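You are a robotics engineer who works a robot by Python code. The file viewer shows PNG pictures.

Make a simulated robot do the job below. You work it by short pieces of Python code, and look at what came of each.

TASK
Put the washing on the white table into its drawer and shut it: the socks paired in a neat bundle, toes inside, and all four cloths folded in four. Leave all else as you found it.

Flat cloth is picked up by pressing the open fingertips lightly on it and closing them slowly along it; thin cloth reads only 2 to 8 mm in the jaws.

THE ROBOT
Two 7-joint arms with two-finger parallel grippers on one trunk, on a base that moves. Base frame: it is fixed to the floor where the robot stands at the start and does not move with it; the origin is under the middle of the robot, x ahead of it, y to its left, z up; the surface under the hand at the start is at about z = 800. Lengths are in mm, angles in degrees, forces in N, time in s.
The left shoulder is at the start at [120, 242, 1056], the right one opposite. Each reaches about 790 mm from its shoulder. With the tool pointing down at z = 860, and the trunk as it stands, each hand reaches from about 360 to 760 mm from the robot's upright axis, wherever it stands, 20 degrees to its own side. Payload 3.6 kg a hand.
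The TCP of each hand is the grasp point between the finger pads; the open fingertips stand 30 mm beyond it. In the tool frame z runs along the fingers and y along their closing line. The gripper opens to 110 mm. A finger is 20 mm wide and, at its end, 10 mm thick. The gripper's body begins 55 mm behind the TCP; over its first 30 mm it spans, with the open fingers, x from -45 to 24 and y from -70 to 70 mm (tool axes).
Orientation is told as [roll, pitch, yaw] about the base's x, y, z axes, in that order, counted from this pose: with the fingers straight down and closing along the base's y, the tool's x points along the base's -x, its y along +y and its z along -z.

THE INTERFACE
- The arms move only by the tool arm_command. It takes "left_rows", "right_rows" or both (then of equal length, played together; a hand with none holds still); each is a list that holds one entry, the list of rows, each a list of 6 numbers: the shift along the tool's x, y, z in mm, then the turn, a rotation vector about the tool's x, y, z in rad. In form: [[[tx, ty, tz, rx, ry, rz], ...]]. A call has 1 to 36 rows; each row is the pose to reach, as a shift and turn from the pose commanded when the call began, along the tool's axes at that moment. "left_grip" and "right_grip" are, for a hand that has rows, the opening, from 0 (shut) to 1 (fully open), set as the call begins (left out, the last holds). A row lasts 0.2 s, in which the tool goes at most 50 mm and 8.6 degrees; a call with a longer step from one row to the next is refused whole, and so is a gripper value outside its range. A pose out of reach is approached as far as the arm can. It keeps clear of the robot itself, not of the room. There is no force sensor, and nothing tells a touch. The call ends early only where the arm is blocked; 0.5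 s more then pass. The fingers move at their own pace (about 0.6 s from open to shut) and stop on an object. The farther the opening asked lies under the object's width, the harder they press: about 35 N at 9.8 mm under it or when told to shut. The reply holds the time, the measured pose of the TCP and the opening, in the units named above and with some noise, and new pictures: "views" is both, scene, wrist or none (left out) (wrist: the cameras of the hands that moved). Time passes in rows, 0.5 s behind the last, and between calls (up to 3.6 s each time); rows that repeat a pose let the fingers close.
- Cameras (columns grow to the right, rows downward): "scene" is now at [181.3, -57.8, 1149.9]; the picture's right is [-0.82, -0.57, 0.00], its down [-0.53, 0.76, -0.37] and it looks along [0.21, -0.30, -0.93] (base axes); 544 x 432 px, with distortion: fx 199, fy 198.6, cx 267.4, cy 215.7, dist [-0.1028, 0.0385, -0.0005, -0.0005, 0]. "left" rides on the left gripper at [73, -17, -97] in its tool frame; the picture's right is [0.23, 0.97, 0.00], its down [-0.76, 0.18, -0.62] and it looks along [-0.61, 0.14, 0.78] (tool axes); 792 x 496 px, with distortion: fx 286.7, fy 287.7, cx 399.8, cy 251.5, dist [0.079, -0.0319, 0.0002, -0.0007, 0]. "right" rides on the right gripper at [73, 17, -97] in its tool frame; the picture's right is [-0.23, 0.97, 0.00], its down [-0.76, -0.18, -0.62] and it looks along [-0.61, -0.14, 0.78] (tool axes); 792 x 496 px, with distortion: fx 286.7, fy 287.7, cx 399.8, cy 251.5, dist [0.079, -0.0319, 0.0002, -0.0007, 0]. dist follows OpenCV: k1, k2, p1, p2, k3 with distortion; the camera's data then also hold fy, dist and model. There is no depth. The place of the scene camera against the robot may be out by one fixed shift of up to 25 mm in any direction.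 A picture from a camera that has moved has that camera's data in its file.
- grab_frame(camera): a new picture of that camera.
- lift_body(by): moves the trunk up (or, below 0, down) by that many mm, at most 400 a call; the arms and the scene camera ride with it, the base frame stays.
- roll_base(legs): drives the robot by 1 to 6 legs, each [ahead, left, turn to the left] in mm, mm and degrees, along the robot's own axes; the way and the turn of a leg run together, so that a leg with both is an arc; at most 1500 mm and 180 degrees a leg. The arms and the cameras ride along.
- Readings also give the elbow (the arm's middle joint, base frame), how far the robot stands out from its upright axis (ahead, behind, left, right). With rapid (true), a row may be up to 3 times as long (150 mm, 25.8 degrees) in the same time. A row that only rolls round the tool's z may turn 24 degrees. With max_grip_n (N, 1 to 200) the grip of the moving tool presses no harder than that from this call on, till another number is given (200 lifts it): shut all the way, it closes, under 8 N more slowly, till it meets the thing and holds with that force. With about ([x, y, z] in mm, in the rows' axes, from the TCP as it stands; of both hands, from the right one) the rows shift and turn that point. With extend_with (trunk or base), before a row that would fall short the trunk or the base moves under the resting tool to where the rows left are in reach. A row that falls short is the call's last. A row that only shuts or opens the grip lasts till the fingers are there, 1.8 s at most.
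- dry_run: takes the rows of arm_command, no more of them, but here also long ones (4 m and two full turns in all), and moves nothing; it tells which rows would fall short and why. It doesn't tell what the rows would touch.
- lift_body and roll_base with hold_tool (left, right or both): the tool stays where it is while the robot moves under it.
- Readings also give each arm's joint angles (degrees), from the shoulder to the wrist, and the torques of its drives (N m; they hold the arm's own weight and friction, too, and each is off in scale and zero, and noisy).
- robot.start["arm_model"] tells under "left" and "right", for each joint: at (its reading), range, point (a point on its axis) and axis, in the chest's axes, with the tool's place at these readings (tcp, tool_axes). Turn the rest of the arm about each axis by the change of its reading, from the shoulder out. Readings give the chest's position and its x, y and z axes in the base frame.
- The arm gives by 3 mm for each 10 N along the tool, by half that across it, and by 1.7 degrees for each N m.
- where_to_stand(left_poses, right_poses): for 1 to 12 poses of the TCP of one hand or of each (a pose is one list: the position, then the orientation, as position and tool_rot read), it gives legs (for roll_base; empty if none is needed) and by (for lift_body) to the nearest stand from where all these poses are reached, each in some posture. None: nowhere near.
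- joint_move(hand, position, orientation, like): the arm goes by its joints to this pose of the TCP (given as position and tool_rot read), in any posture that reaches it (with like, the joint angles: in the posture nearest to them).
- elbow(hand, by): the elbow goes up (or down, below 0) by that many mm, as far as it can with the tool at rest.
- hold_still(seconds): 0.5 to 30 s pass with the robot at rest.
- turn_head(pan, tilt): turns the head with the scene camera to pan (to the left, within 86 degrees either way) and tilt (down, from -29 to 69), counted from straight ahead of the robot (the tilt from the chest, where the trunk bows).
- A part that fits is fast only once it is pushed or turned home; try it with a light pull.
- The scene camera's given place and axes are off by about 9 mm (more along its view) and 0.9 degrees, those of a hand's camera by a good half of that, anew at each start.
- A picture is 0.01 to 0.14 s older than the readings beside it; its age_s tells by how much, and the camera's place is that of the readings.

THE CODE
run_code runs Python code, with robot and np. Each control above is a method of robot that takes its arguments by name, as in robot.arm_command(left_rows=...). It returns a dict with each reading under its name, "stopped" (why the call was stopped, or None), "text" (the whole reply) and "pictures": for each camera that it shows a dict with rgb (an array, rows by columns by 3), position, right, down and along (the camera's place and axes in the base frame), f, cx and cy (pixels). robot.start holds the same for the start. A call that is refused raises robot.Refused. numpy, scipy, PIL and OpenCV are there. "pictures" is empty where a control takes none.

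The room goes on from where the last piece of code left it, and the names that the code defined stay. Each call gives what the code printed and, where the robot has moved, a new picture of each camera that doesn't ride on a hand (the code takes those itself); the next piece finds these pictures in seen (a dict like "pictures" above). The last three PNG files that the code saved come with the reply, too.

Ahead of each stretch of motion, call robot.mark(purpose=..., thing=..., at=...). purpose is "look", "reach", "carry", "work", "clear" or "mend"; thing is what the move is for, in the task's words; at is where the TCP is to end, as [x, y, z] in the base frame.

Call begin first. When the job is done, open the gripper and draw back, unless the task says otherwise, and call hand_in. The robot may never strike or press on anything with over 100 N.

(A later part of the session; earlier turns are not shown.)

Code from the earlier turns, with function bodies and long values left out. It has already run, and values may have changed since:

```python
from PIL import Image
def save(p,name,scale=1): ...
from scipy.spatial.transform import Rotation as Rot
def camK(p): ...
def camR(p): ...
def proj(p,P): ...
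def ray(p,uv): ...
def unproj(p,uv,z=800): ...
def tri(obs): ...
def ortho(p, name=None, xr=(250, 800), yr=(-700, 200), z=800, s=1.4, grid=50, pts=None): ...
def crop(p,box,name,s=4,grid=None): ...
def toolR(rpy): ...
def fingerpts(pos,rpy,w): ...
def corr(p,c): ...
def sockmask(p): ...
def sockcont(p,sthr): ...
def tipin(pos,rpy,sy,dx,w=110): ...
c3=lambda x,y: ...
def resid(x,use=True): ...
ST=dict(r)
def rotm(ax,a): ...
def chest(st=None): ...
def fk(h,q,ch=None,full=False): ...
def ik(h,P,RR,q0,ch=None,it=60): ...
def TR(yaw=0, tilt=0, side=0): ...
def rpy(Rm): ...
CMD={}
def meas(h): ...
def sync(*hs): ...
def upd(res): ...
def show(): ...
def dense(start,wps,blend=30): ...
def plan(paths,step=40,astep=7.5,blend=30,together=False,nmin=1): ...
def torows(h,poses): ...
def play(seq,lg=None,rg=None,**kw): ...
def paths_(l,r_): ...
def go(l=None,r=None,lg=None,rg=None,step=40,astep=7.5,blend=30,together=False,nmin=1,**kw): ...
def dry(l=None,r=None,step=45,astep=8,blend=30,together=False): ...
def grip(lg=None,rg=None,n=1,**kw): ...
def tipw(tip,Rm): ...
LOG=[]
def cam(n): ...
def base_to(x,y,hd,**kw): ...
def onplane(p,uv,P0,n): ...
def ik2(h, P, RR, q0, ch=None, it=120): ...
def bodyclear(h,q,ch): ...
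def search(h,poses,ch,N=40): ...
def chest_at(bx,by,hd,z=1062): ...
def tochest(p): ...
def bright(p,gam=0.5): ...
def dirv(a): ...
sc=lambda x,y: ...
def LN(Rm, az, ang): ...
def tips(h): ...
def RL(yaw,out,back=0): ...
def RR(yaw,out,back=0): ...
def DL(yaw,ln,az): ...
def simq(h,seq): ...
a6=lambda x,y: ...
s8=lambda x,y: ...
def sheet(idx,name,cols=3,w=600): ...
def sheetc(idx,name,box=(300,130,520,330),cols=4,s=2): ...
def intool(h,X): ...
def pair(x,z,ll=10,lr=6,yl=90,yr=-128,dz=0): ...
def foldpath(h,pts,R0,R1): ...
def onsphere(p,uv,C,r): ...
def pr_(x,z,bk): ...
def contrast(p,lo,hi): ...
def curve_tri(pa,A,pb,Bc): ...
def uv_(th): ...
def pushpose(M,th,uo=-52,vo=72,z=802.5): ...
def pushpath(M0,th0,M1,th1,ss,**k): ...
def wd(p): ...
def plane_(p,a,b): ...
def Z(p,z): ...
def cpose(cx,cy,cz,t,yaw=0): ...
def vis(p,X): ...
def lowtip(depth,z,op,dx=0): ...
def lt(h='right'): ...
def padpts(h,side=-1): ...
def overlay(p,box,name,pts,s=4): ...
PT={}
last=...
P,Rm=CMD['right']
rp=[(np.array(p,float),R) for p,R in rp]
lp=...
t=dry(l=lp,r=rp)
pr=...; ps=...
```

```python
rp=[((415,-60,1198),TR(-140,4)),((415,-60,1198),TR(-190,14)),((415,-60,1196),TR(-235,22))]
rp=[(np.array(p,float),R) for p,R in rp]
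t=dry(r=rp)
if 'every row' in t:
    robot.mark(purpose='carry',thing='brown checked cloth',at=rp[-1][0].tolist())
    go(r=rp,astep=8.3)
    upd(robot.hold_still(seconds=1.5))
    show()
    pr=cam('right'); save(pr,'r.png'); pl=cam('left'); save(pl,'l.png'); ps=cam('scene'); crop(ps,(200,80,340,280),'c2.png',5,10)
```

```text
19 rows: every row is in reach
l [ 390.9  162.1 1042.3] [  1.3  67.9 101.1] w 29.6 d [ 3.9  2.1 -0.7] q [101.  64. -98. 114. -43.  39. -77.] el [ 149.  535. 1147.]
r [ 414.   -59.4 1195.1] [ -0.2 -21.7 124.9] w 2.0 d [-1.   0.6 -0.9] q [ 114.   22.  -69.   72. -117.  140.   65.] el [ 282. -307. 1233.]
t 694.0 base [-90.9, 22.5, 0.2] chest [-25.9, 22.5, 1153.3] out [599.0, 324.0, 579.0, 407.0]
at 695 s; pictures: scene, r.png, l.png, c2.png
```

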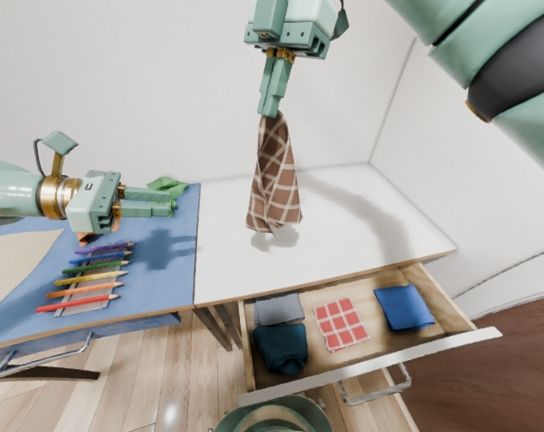

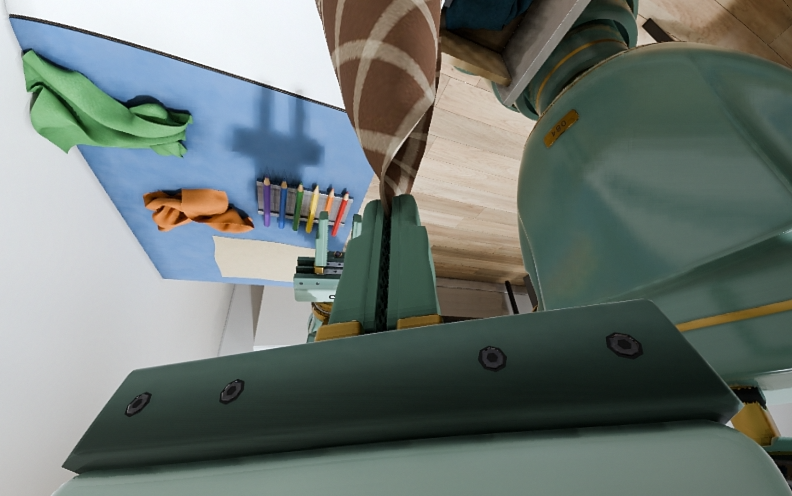

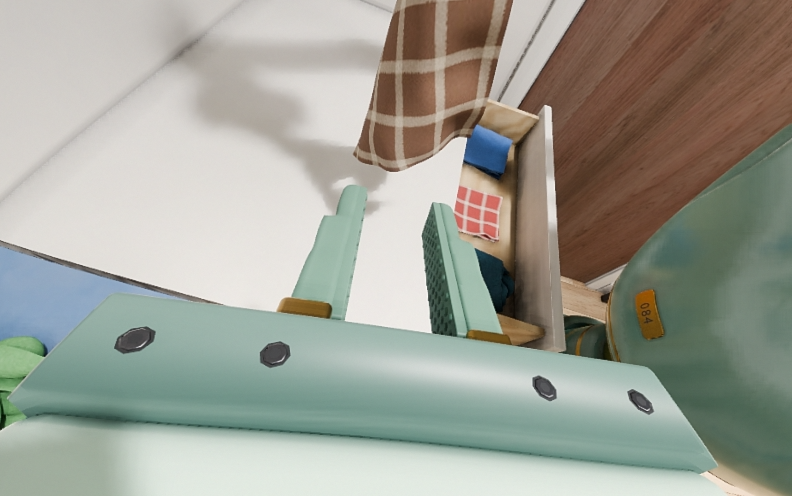

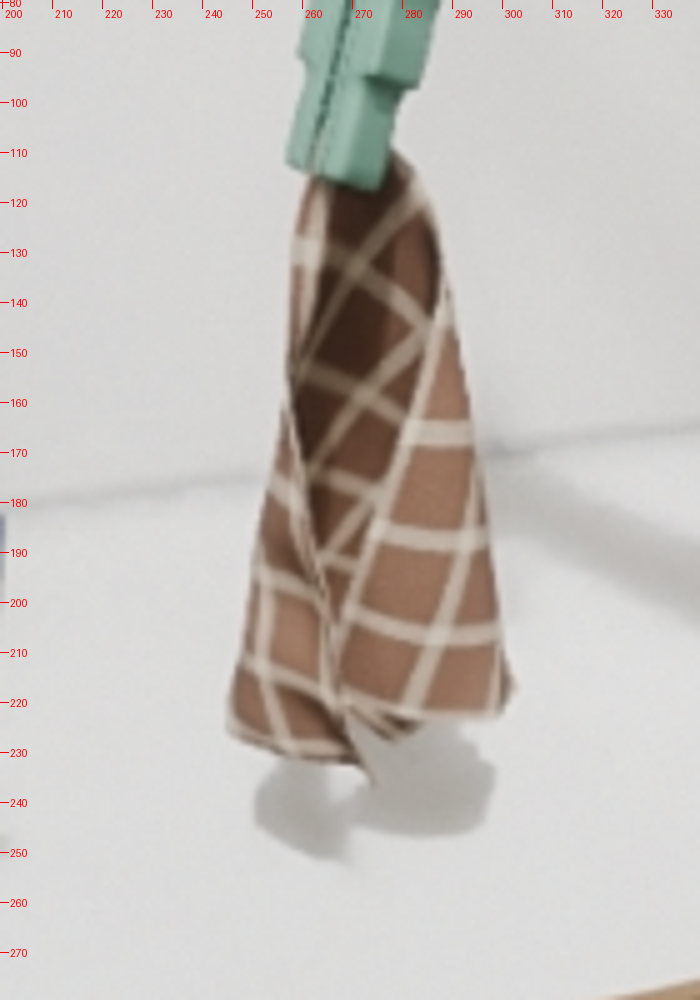

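```python
crop(ps,(235,170,315,250),'c2.png',12,5); crop(pl,(340,0,530,190),'c1.png',5,10); crop(pr,(300,0,470,220),'c0.png',4,10)
```

```text
at 695 s; pictures: c2.png, c1.png, c0.png
```

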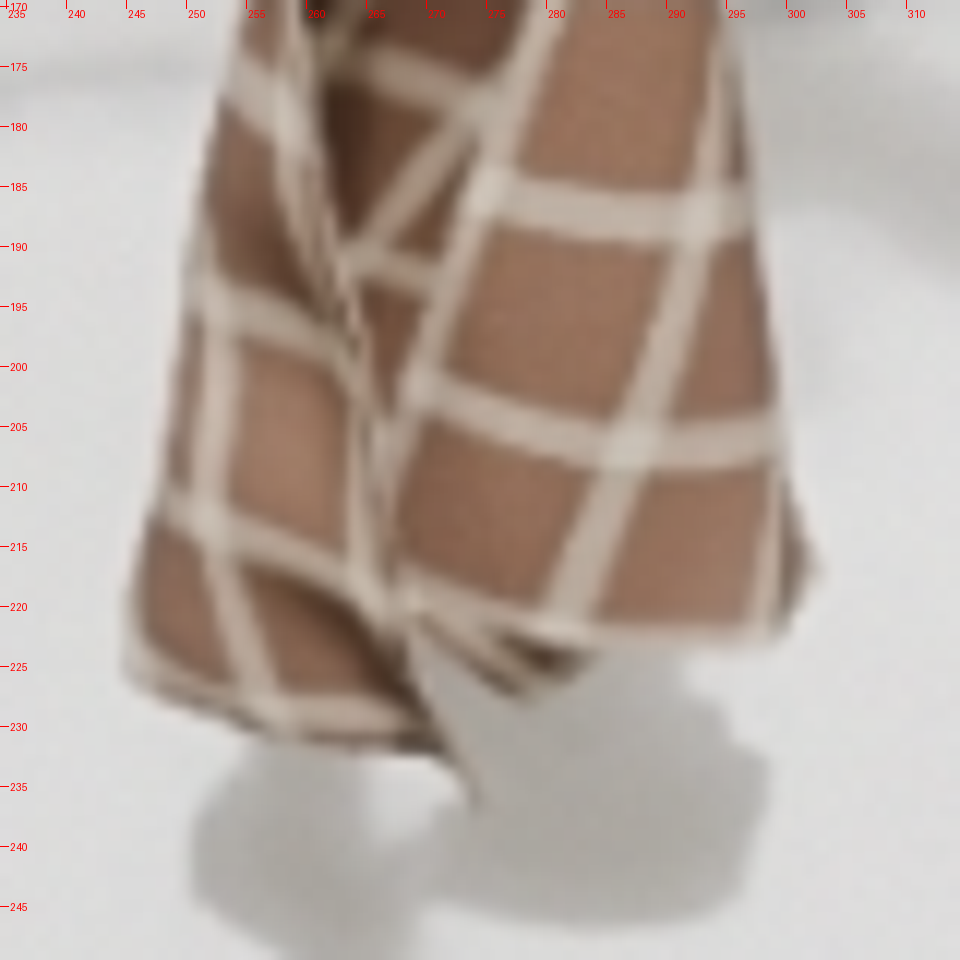

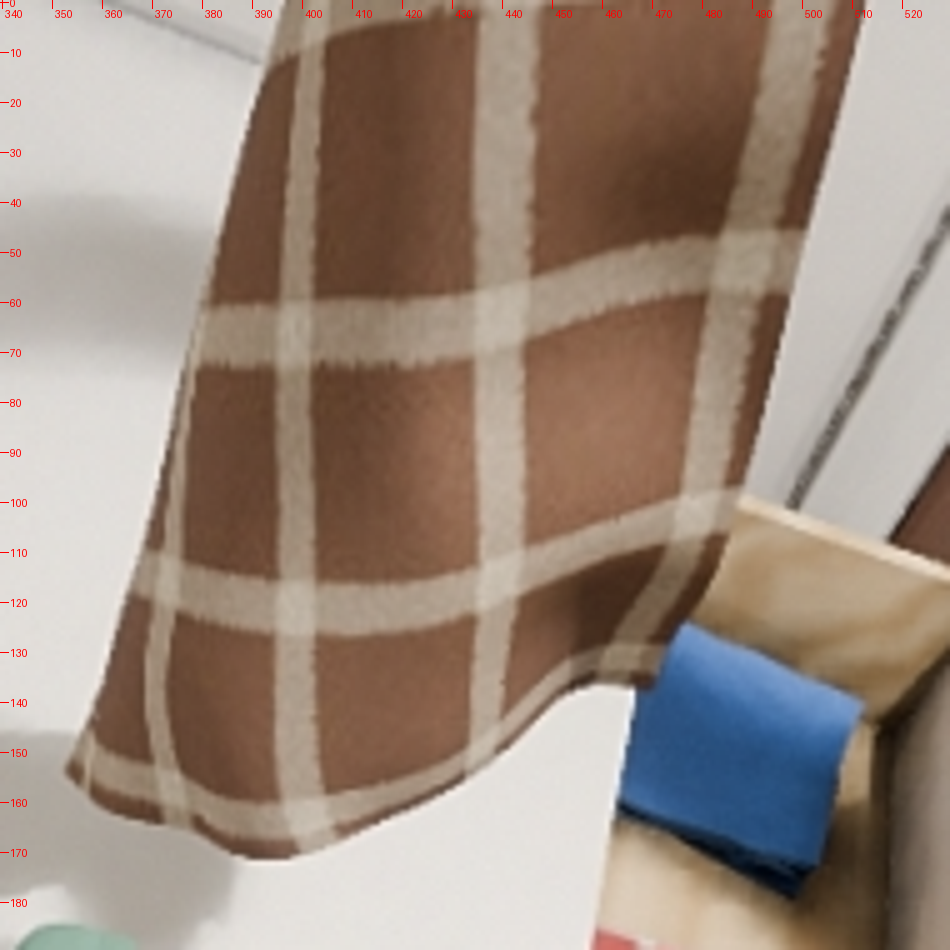

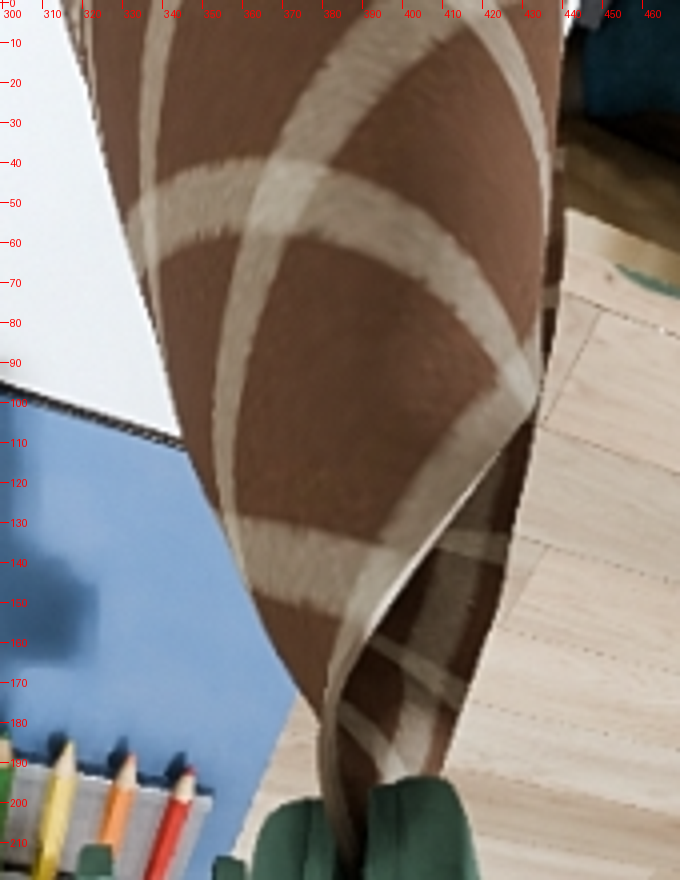

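```python
for k,(a,b) in {'D':((274,237),(470,137)),'h5':((268,222),(487,102)),'h4':((265.5,204),(499,52)),'s5':((252,213),(439,116)),'s4':((252,195),(440,64)),'bot':((257,229.5),(437,149))}.items():
    X,e=tri([(ps,a),(pl,b)]);PT[k]=X;print(k,X.round(1),np.round(e,1))
ims=[p for p in LOG if p['name']=='scene' and p['t'] in (567.2,576.5,588.1,597.2,597.9)]
print([p['t'] for p in ims])
W=Image.new('RGB',(600*2,700*2//2),'white');W=Image.new('RGB',(4*360,600))
seen_t=[];k=0
for p in ims:
    if p['t'] in seen_t or k>3: continue
    seen_t.append(p['t'])
    im=Image.fromarray(np.asarray(p['rgb']).astype(np.uint8)).crop((170 if p['t']>585 else 215,80,290 if p['t']>585 else 335,280)).resize((360,600),Image.BICUBIC);W.paste(im,(360*k,0));k+=1
W.save('c0.png')
```

```text
D [346.8 -54.4 953.5] [2.8 2.8]
h5 [349.6 -43.1 997.8] [3.4 3.4]
h4 [ 359.4  -40.6 1035.5] [4.1 4.1]
s5 [387.1 -16.4 988.3] [2.1 2.1]
s4 [ 400.1  -20.1 1024.3] [2.5 2.5]
bot [376.3 -23.7 949.6] [3. 3.]
[567.2, 576.5, 588.1, 597.9]
at 695 s; pictures: c0.png
```

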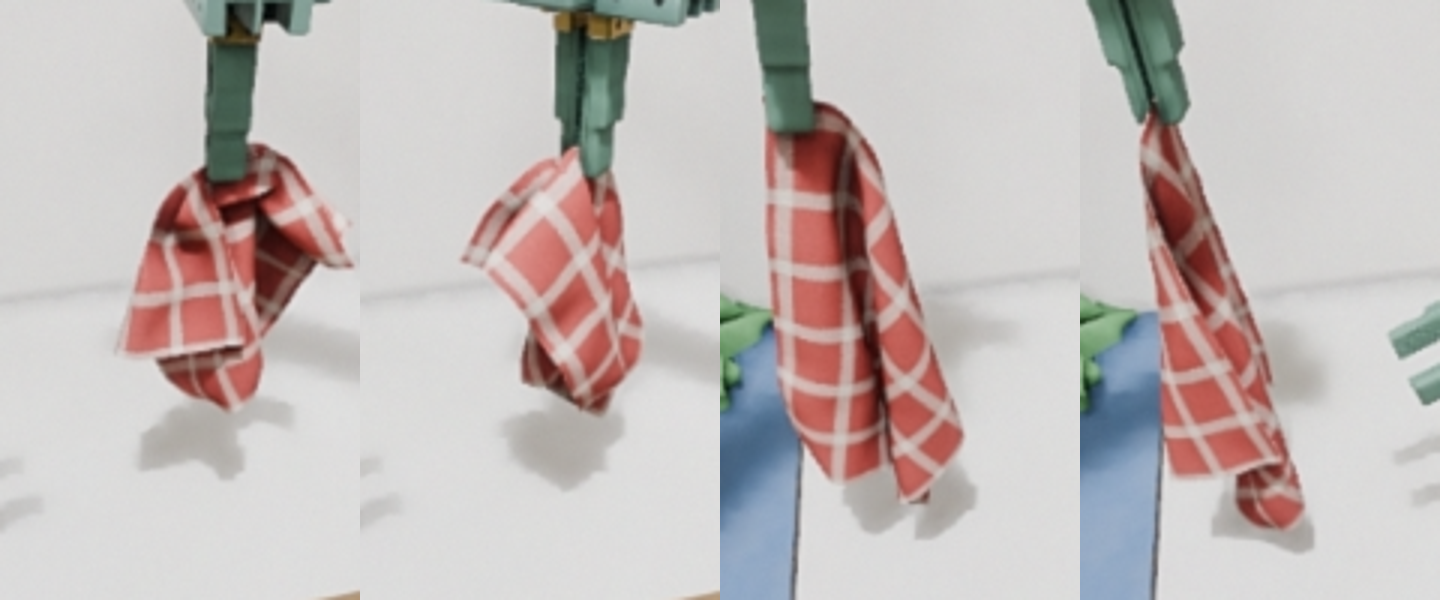

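```python
Rr=TR(-325,22)
tipR=np.array([420,-60,1167.])
rp=[tipw((tips('right')+tipR)/2,TR(-280,22)),tipw(tipR,Rr)]
Dp=np.array([416,1,953.])
Rl=DL(128,68,128)
tgt=Dp+19*Rl[:,2]+10*Rl[:,0]
lp=[(np.array([360,135,1015.]),DL(114,68,114)),tipw(tgt-75*Rl[:,2],Rl)]
print(lp[-1][0]);t=dry(l=lp,r=rp)
if 'every row' in t:
    robot.mark(purpose='reach',thing='brown checked cloth',at=lp[-1][0].tolist())
    go(l=lp,r=rp,lg=26,astep=8,max_grip_n=25)
    upd(robot.hold_still(seconds=1.5))
    show()
    pl=cam('left'); save(pl,'l.png'); ps=cam('scene'); crop(ps,(180,90,320,290),'c2.png',5,10)
```

```text
[369.2  60.9 994.5]
13 rows: every row is in reach
l [371.8  61.7 994.6] [  1.5  67.9 129.5] w 26.0 d [2.6 0.8 0.1] q [ 126.   34. -139.  133.  -10.  -44.  -42.] el [ 243.  425. 1252.]
r [ 408.9  -65.1 1193.9] [ -0.2 -22.   34.9] w 2.0 d [-1.9  1.3 -0.9] q [ 106.   25.  -55.   99. -148.  141.  163.] el [ 281. -329. 1194.]
t 699.5 base [-90.9, 22.5, 0.2] chest [-25.8, 22.6, 1154.7] out [533.0, 324.0, 476.0, 426.0]
at 700 s; pictures: scene, l.png, c2.png
```

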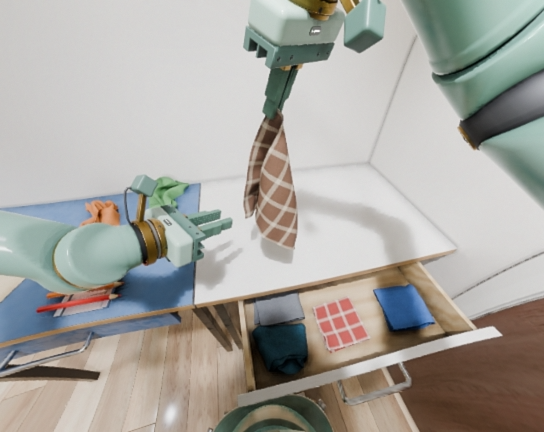

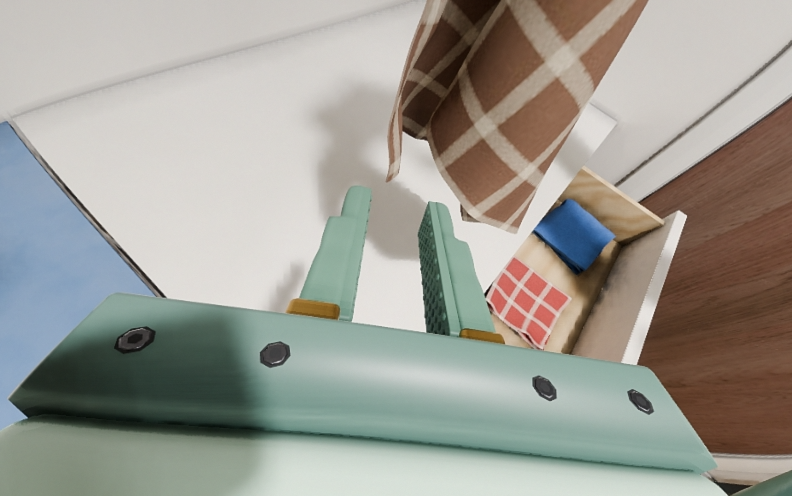

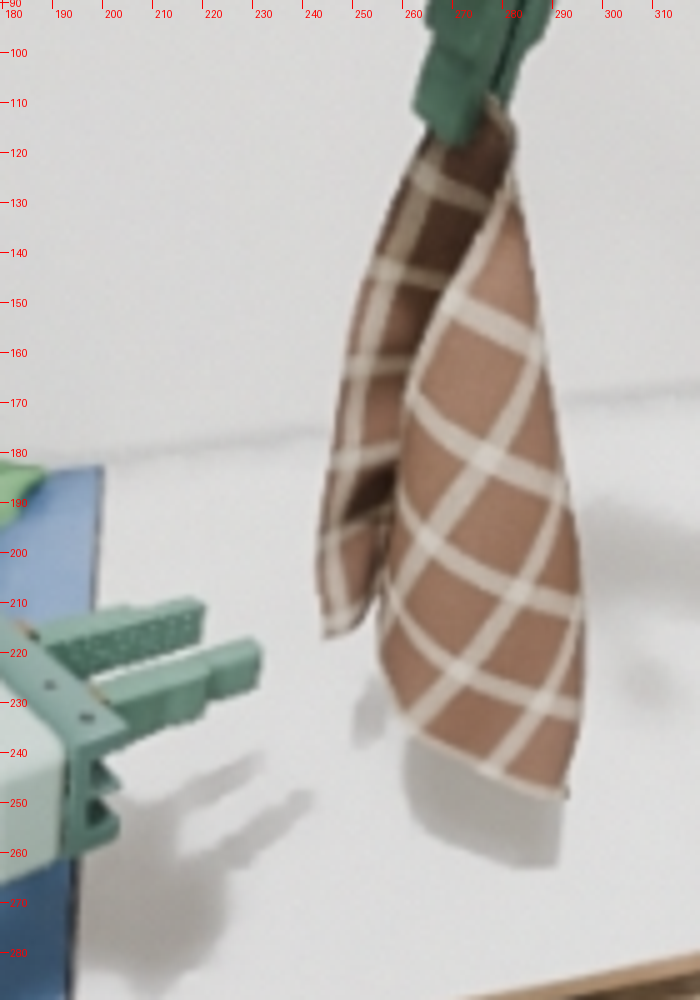

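```python
crop(pl,(360,20,470,200),'c1.png',6,10); crop(ps,(232,170,272,226),'c2.png',16,5)
X,e=tri([(ps,(244,217)),(pl,(389,181))]);print(X,e,intool('left',X))
```

```text
[422.6   0.4 946.7] [3.3986932690673926, 3.3986932690673264] [-14.6  -2.3  91.8]
at 700 s; pictures: c1.png, c2.png
```

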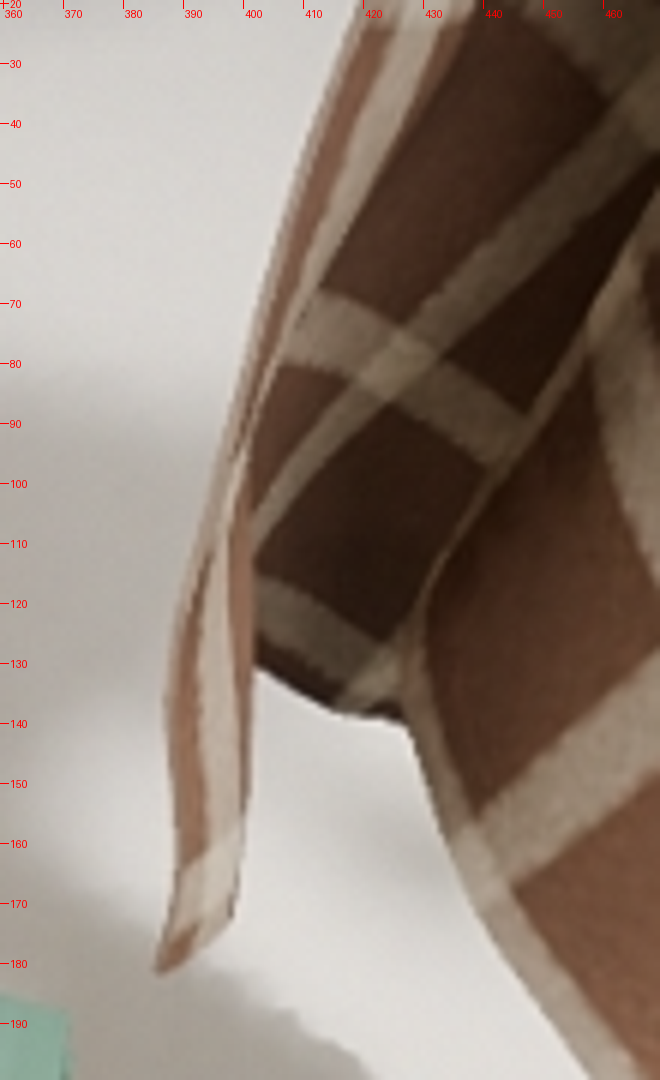

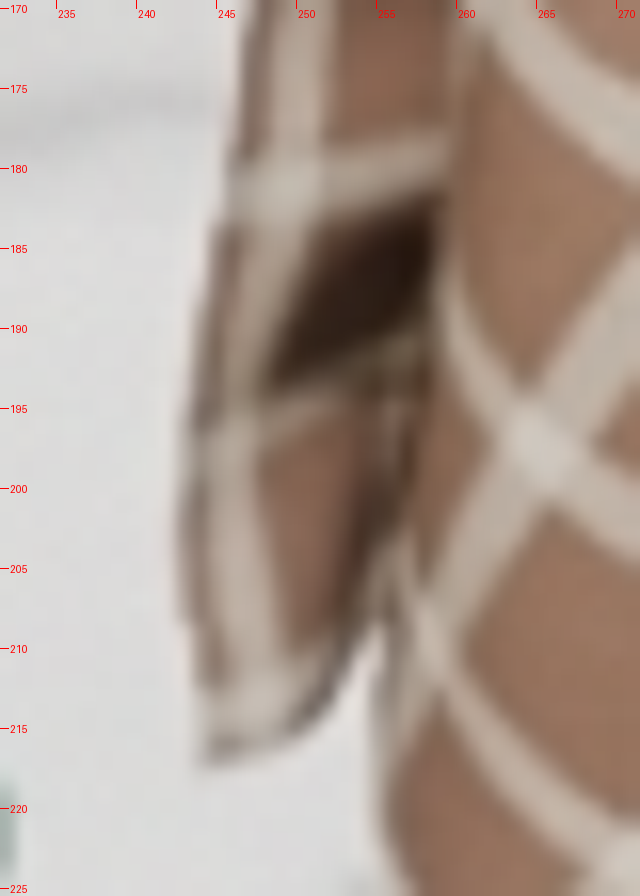

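```python
D,e=tri([(ps,(244,217.3)),(pl,(385.7,181.5))]);print(D,e,intool('left',D))
for k,(a,b) in {'x1':((247,213.5),(393.5,166)),'h5':((243,197.5),(390,118)),'h4':((246,182),(403,64)),'b1':((251.5,214.5),(398,172))}.items():
    X,e=tri([(ps,a),(pl,b)]);print(k,X.round(1),np.round(e,1),intool('left',X).round(1))
# scene bias at the left fingertips
pts=padpts('left',1);pts2=padpts('left',-1)
overlay(ps,(185,195,255,250),'c2.png',{**{('a',k[0]):v for k,v in pts.items() if k[1]==30},**{('b',k[0]):v for k,v in pts2.items() if k[1]==30}},14)
```

```text
[424.9   0.4 943.6] [3.627811377921617, 3.627811377921663] [-16.9  -4.1  94.2]
x1 [427.   -7.3 952.4] [3.4 3.4] [-6.1 -1.  97.7]
h5 [435.3  -1.7 989.8] [0.2 0.2] [ 28.9 -11.   84.4]
h4 [ 443.8  -11.3 1017.3] [5. 5.] [ 59.2 -11.7  85.9]
b1 [428.8 -16.6 942.6] [1.1 1.1] [-12.    3.3 109.2]
at 700 s; pictures: c2.png
```

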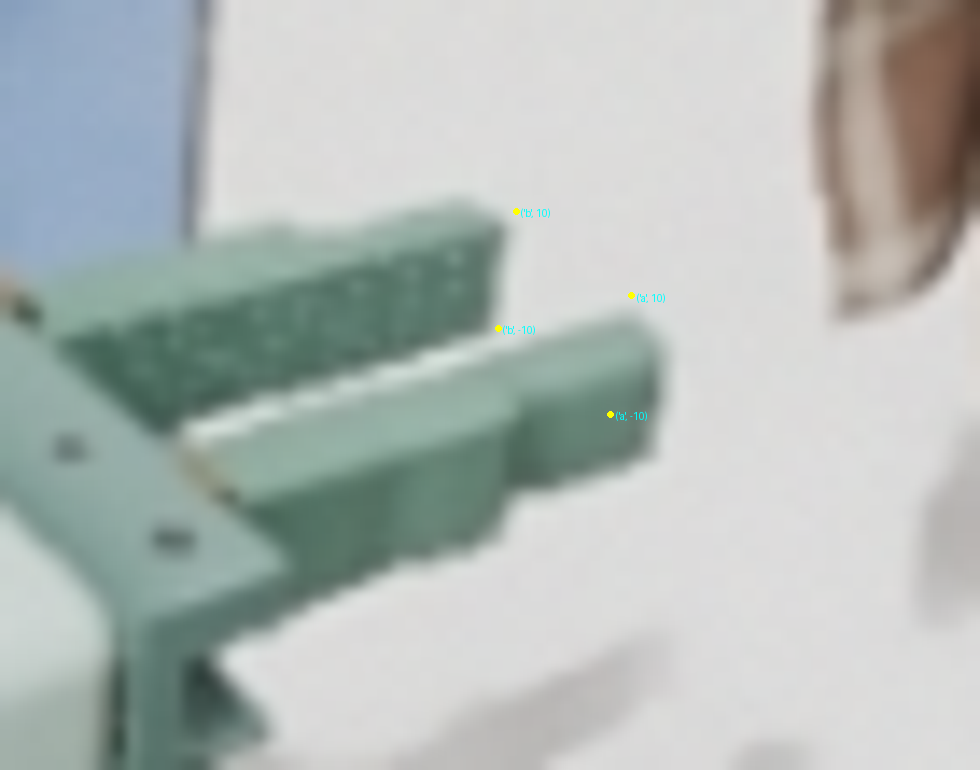

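```python
D,e=tri([(ps,(244.7,216.3)),(pl,(385.7,181.5))]);print(D,e)
for uv in [(430,140),(440,170),(455,190)]:
    v=ray(pl,uv)[0];C=np.array(pl['position']);print(uv,[intool('left',C+s*v).round(0) for s in (200,220,240)])
Rl=DL(128,83,128)
tgt=D+19*Rl[:,2]+11*Rl[:,0]
lp=[tipw(tgt-42*Rl[:,2],Rl)]
t=dry(l=lp+[tipw(tgt,Rl)])
if 'every row' in t:
    robot.mark(purpose='reach',thing='brown checked cloth',at=lp[-1][0].tolist())
    go(l=lp,lg=22,step=22,astep=6,max_grip_n=25)
    upd(robot.hold_still(seconds=0.8))
    show()
    pl=cam('left'); crop(pl,(320,80,500,260),'c1.png',5,10); ps=cam('scene'); crop(ps,(205,180,275,240),'c2.png',14,5)
```

```text
[426.4  -1.  943.4] [2.294457504854202, 2.294457504854116]
(430, 140) [array([ 19.,  17., 100.]), array([ 13.,  21., 119.]), array([  8.,  24., 138.])]
(440, 170) [array([ 4., 28., 92.]), array([ -3.,  33., 111.]), array([-10.,  37., 129.])]
(455, 190) [array([-4., 40., 86.]), array([-12.,  46., 103.]), array([-20.,  52., 121.])]
4 rows: every row is in reach
l [396.2  39.9 961.3] [  2.5  82.9 130.5] w 21.8 d [1.4 0.5 0.5] q [ 100.   38. -125.  122.  -32.  -49.  -41.] el [ 250.  436. 1133.]
r [ 408.9  -65.1 1193.9] [ -0.2 -21.9  34.9] w 2.0 d [-1.9  1.3 -0.9] q [ 106.   25.  -55.   99. -148.  141.  163.] el [ 281. -329. 1194.]
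t 705.5 base [-90.9, 22.5, 0.2] chest [-26.6, 22.1, 1154.4] out [533.0, 324.0, 487.0, 426.0]
at 706 s; pictures: scene, c1.png, c2.png
```

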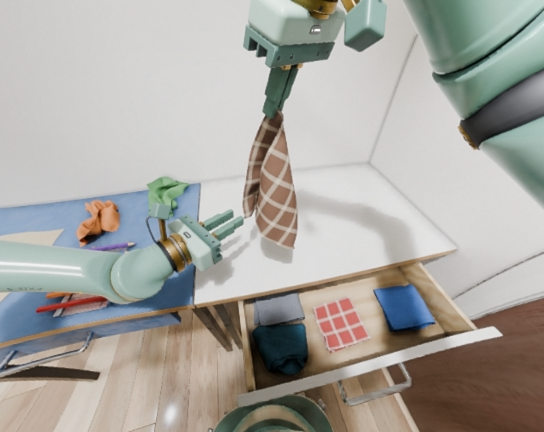

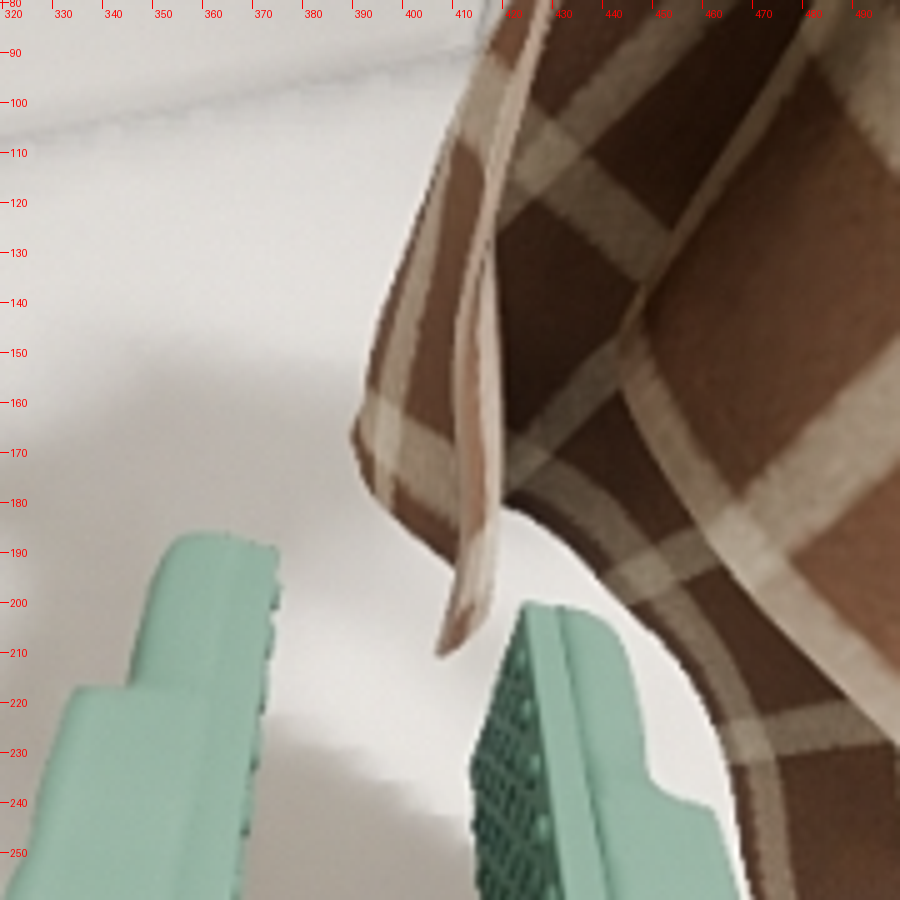

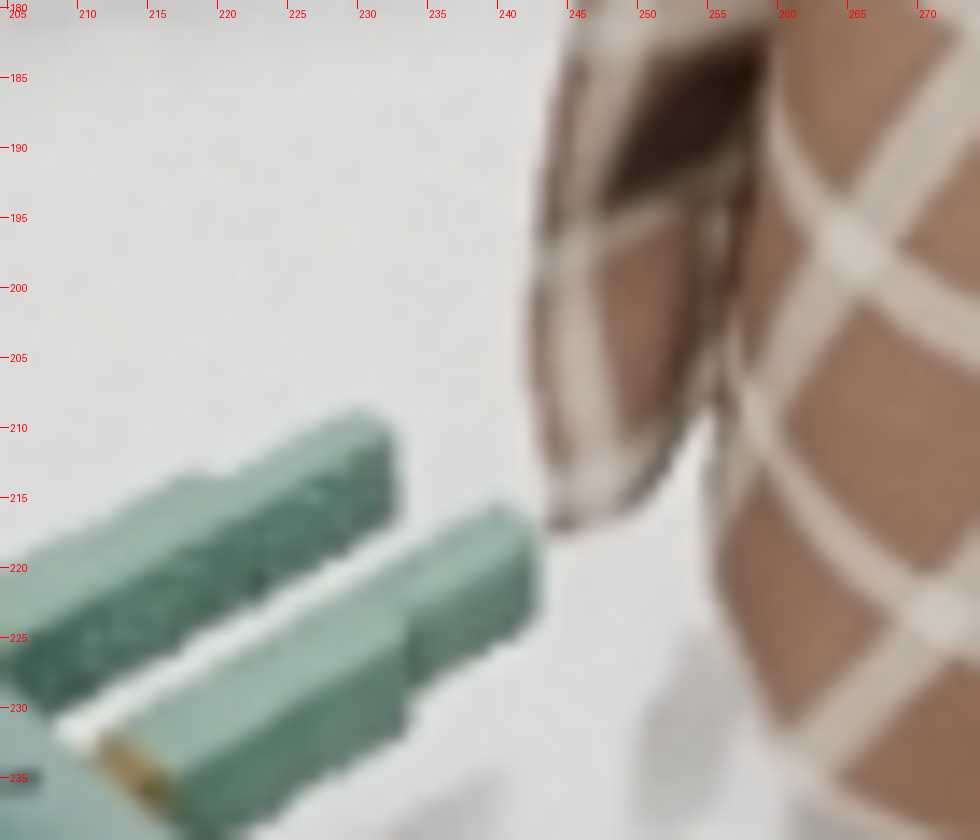

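```python
pl_prev=[p for p in LOG if p['name']=='left' and abs(p['t']-699.5)<0.6][-1]
D2,e=tri([(ps,(244.3,216.5)),(pl,(407.5,211))]);print(D2,e,intool('left',D2))
D3,e=tri([(pl_prev,(385.7,181.5)),(pl,(407.5,211))]);print(D3,e,intool('left',D3))
Bc,e=tri([(pl_prev,(428,124)),(pl,(443,150))]);print('B',Bc,e,intool('left',Bc))
for k,(a,b) in {'x1':((247.2,212.5),(415,194)),'h5':((243.5,196.5),(412,140)),'b1':((251.7,213.5),(418,201))}.items():
    X,e=tri([(ps,a),(pl,b)]);print(k,X.round(1),np.round(e,1),intool('left',X).round(1))
overlay(pl,(320,130,500,280),'c1.png',{**{('a',)+k:v for k,v in padpts('left',1).items() if k[1]>15},**{('b',)+k:v for k,v in padpts('left',-1).items() if k[1]>15}},5)
```

```text
[416.6   0.6 951.2] [1.336638986616074, 1.336638986615959] [-4.8  8.1 44.4]
[416.3   9.9 960.2] [3.5509507646598912, 3.550950764659952] [ 3.3  2.6 35.8]
B [431.5 -43.4 970. ] [1.425165983802295, 1.4251659838023956] [19.3 23.5 85.6]
x1 [419.7  -6.8 958.4] [0.6 0.6] [ 3.3 10.2 51.2]
h5 [431.1  -2.9 989.4] [4.4 4.4] [34.6 -1.2 51.4]
b1 [422.  -16.4 949.5] [0.7 0.7] [-4.3 14.3 61.3]
at 706 s; pictures: c1.png
```

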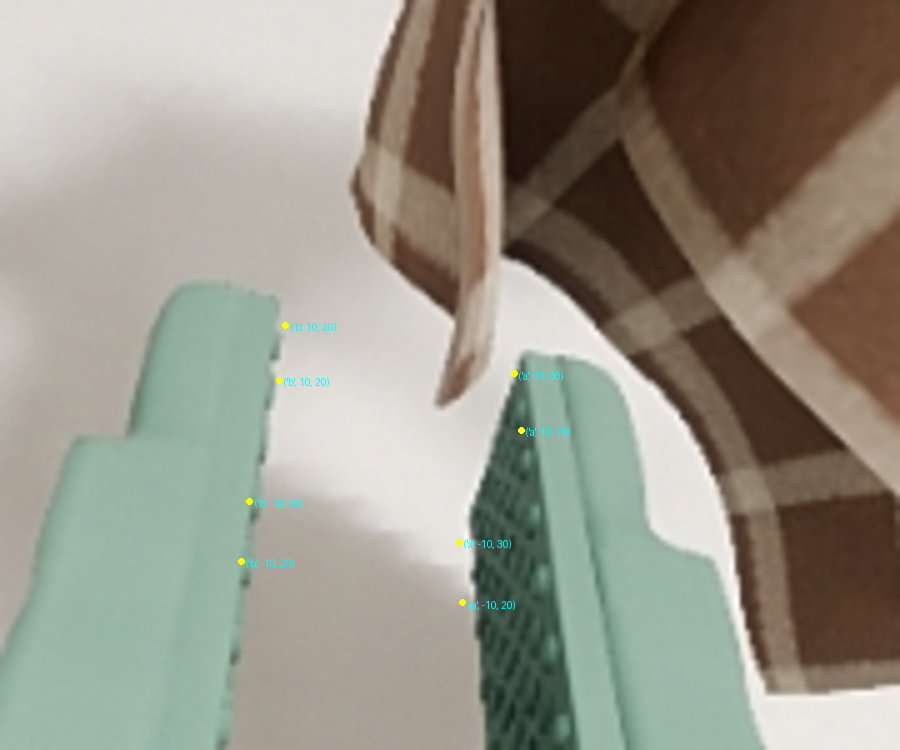

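```python
P=np.array(ST['left_position']);Rm=CMD['left'][1]
off=CMD['left'][0]-P
Rl=DL(121,83,121)
tip1=P+Rm@np.array([5,7,36])+off; tip2=P+Rm@np.array([5,12,64])+off
robot.mark(purpose='reach',thing='brown checked cloth',at=tipw(tip2,Rl)[0].tolist())
go(l=[tipw(tip1,DL(124,83,124)),tipw(tip2,Rl)],step=12,blend=6,max_grip_n=25)
show()
pl=cam('left'); crop(pl,(320,110,500,290),'c1.png',5,10); ps=cam('scene'); crop(ps,(205,180,275,240),'c2.png',14,5)
```

```text
l [411.    8.1 962.1] [  3.   83.  123.9] w 21.8 d [1.5 1.1 0.5] q [  99.   33. -122.  114.  -42.  -38.  -36.] el [ 267.  414. 1133.]
r [ 408.9  -65.  1194. ] [ -0.1 -22.   34.9] w 2.0 d [-1.9  1.4 -0.8] q [ 106.   25.  -55.   99. -148.  141.  163.] el [ 281. -329. 1194.]
t 707.3 base [-90.9, 22.5, 0.2] chest [-26.7, 22.2, 1154.4] out [536.0, 324.0, 464.0, 426.0]
at 708 s; pictures: scene, c1.png, c2.png
```

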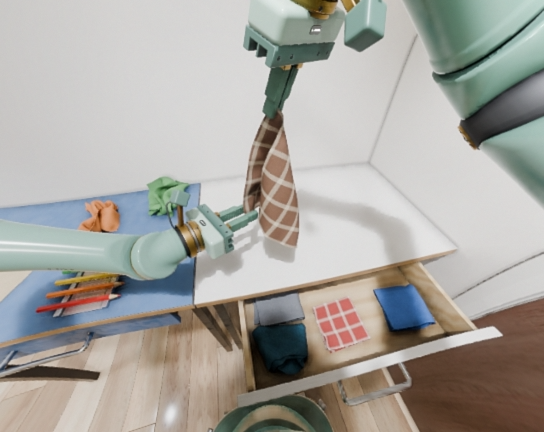

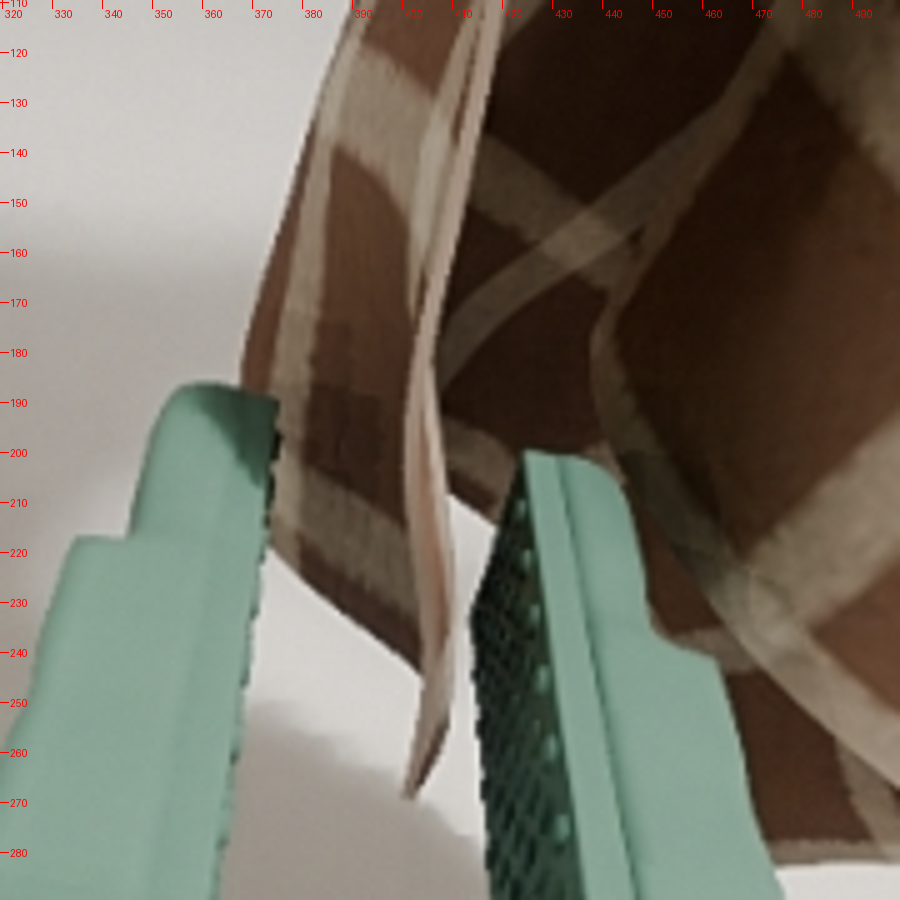

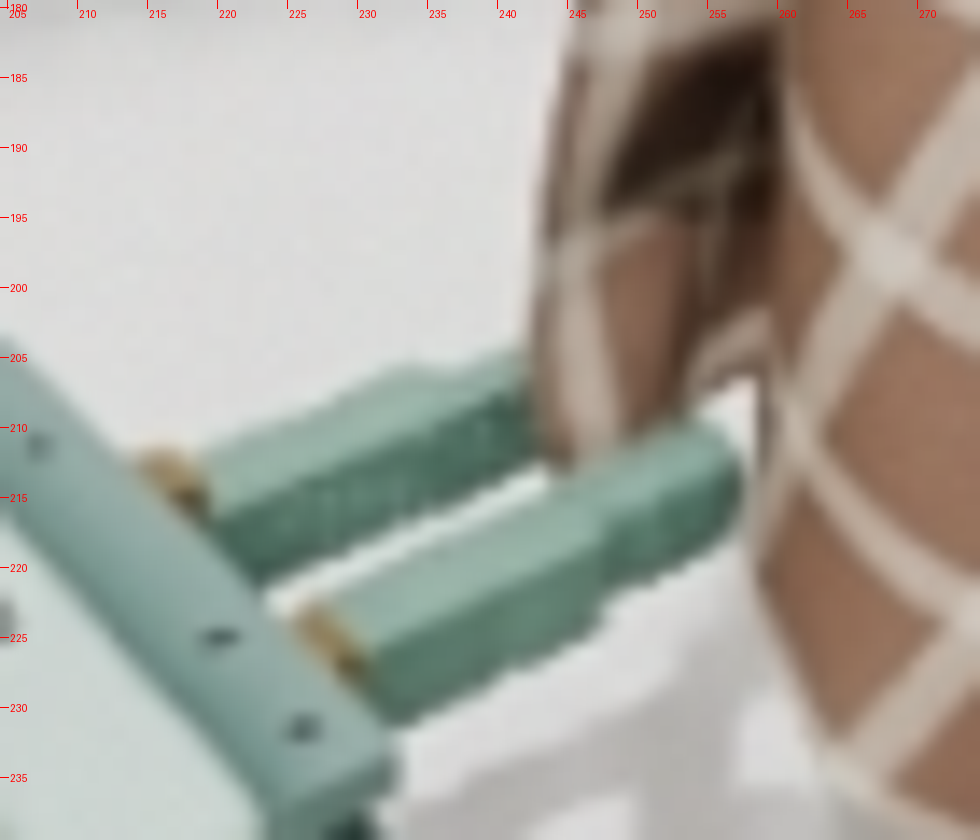

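```python
pl2=[p for p in LOG if p['name']=='left'][-2]
X,e=tri([(pl2,(407.5,211)),(pl,(401,269))]);print(X,e,intool('left',X))
X,e=tri([(ps,(244.3,216.5)),(pl,(401,269))]);print(X,e,intool('left',X))
grip(lg=0,n=3,max_grip_n=25)
show()
pl=cam('left'); crop(pl,(320,110,500,290),'c1.png',5,10); ps=cam('scene'); crop(ps,(205,180,275,240),'c2.png',14,5)
```

```text
[403.2  23.6 973.6] [2.2843833504861712, 2.2843833504863142] [  9.3  -1.3 -18.6]
[409.    2.  954.2] [2.2342338687339134, 2.2342338687339773] [-7.3  4.9  5.1]
l [413.    7.5 962.6] [  3.9  82.8 124.9] w 1.9 d [3.5 0.5 1. ] q [  99.   33. -122.  114.  -42.  -38.  -36.] el [ 267.  414. 1133.]
r [ 409.   -65.1 1193.9] [ -0.2 -21.8  34.9] w 2.0 d [-1.8  1.3 -0.9] q [ 106.   25.  -55.   99. -148.  141.  163.] el [ 281. -329. 1194.]
t 711.5 base [-90.9, 22.5, 0.2] chest [-26.6, 22.1, 1154.4] out [533.0, 324.0, 464.0, 426.0]
at 712 s; pictures: scene, c1.png, c2.png
```

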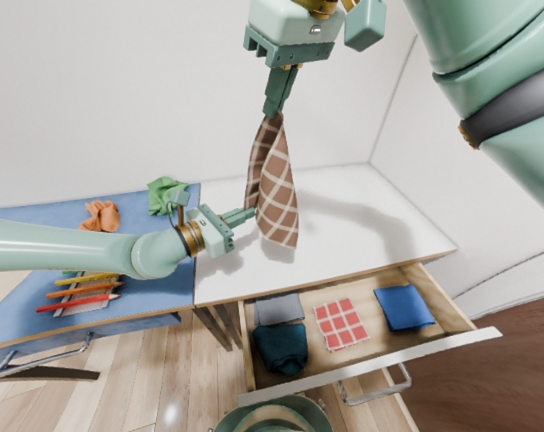

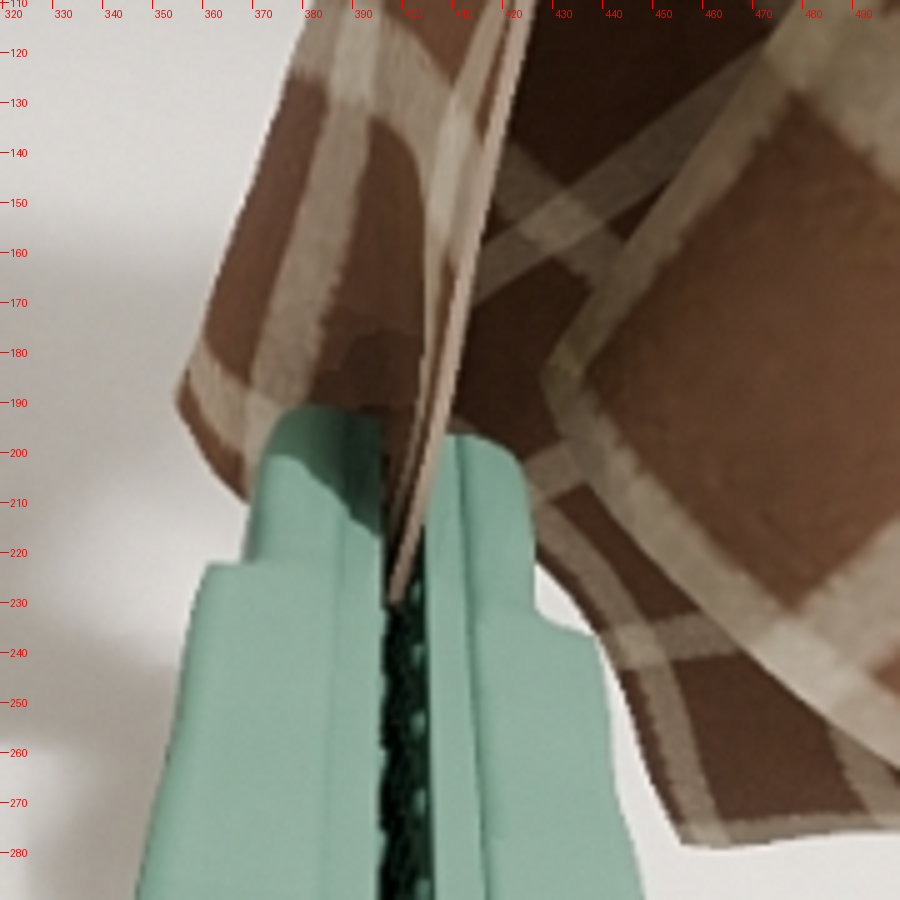

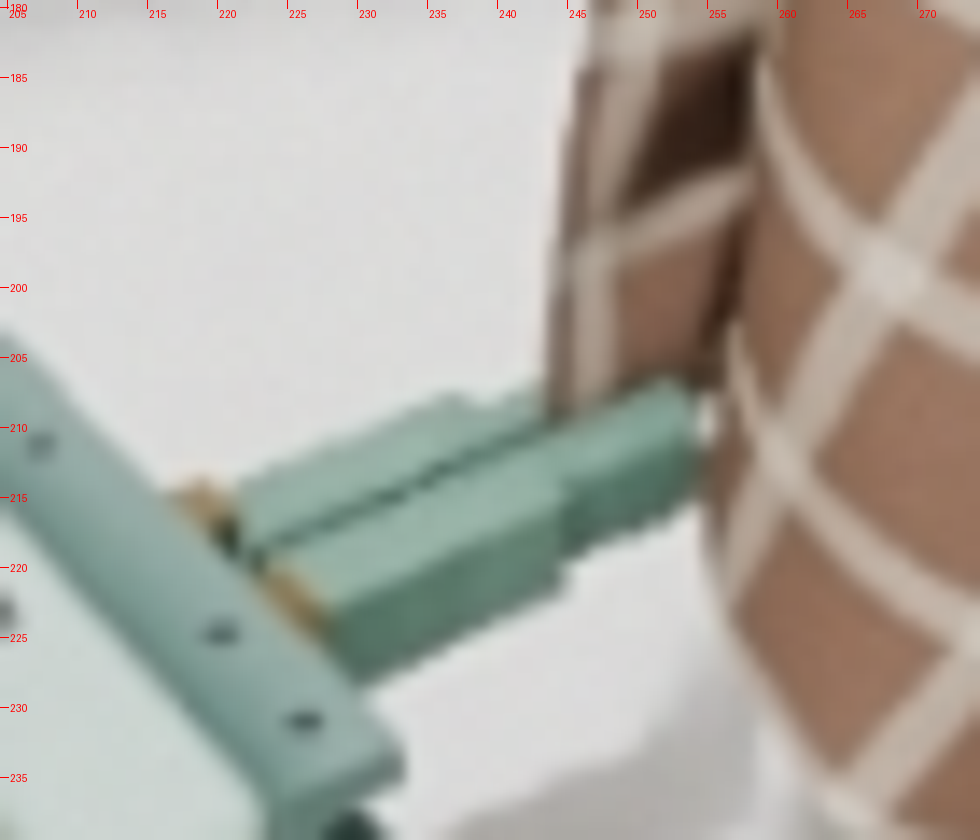

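```python
At=np.array([-6,0,10.5]); Dt=np.array([-7,0,9.])
def RA(g,b,yaw=0):
    h=np.array([0,1.,0]);g=np.radians(g);c=np.array([np.sin(g),0,-np.cos(g)]);a=np.radians(10)
    z0=np.cos(a)*h+np.sin(a)*c;x0=np.cos(a)*c-np.sin(a)*h
    return Rot.from_euler('z',yaw,degrees=True).as_matrix()@Rot.from_euler('x',-b,degrees=True).as_matrix()@np.c_[x0,np.cross(z0,x0),z0]
def cA(X,R): return (np.array(X,float)-R@At,R)
def cD(X,R): return (np.array(X,float)-R@Dt,R)
A0=np.array(ST['right_position'])+CMD['right'][1]@At; D0=np.array(ST['left_position'])+CMD['left'][1]@Dt
print(A0,D0,np.linalg.norm(A0-D0))
A1=np.array([345,-134,1095.]);D1=np.array([345,98,1095.])
Rr1=RA(0,12);Rl1=RL(90,4)
from scipy.spatial.transform import Slerp
SL=Slerp([0,1],Rot.from_matrix([CMD['left'][1],Rl1]));SR=Slerp([0,1],Rot.from_matrix([CMD['right'][1],Rr1]))
v0=(D0-A0);v1=(D1-A1);lp=[];rp=[]
for s in (0.25,0.5,0.75,1):
    w=np.arccos(v0@v1/np.linalg.norm(v0)/np.linalg.norm(v1))
    v=(np.sin((1-s)*w)*v0+np.sin(s*w)*v1)/np.sin(w)*(1-0.04*np.sin(np.pi*s))
    M=(A0+D0)/2*(1-s)+(A1+D1)/2*s
    lp.append(cD(M+v/2,SL([s]).as_matrix()[0]));rp.append(cA(M-v/2,SR([s]).as_matrix()[0]))
    print(lp[-1][0].round(),rp[-1][0].round(),wd(rp[-1]))
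t=dry(l=lp,r=rp,together=True)
# later poses
for X,g,b in [((335,-136,1045),0,12),((440,-136,975),-5,12),((542,-136,885),-5,15),((475,-136,915),10,22),((426,-136,900),20,28),((378,-136,834),35,33)]:
    P,Rm=cA(X,RA(g,b));print(X,wd((P,Rm)),'cam',(P+Rm@[73,17,-97]).round(),'body',min((P+Rm@[a,b_,-55])[2] for a in(-45,24) for b_ in(-70,70)).round())
```

```text
[ 416.8  -59.7 1186.4] [417.2   0.6 954.6] 239.55181775143677
[396.  40. 990.] [ 392.  -98. 1179.] 390
[ 380.   66. 1024.] [ 376. -123. 1156.] 363
[ 363.   83. 1062.] [ 360. -140. 1127.] 356
[ 345.   92. 1104.] [ 345. -146. 1093.] 367
12 rows: every row is in reach
(335, -136, 1045) 360 cam [ 318. -265. 1012.] body 1042.0
(440, -136, 975) 474 cam [ 418. -265.  944.] body 966.0
(542, -136, 885) 591 cam [ 520. -266.  860.] body 880.0
(475, -136, 915) 504 cam [ 469. -270.  903.] body 913.0
(426, -136, 900) 451 cam [ 430. -270.  902.] body 897.0
(378, -136, 834) 420 cam [ 398. -268.  850.] body 826.0
at 712 s; pictures: scene
```

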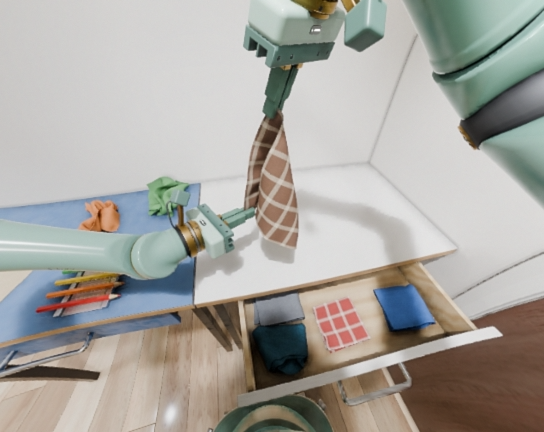

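```python
robot.mark(purpose='work',thing='brown checked cloth',at=rp[-1][0].tolist())
go(l=lp,r=rp,together=True,step=30,astep=6,max_grip_n=25)
upd(robot.hold_still(seconds=0.8))
show()
pl=cam('left'); save(pl,'l.png'); pr=cam('right'); save(pr,'r.png'); ps=cam('scene'); crop(ps,(120,110,400,330),'c2.png',4,20)
```

```text
l [ 347.9   91.7 1105. ] [ 0.3  4.2 90. ] w 1.9 d [2.9 0.1 0.5] q [ 155.   15. -131.  104.  -57.   74.  -55.] el [ 184.  326. 1390.]
r [ 343.9 -146.7 1092.8] [ -0.6 -67.7  90.3] w 2.0 d [-1.1 -0.7 -0.6] q [  44.   36.   -4.  117. -106.  108.  111.] el [ 162. -401.  955.]
t 716.4 base [-90.9, 22.5, 0.2] chest [-26.7, 22.0, 1154.3] out [497.0, 324.0, 369.0, 499.0]
at 717 s; pictures: scene, l.png, r.png, c2.png
```

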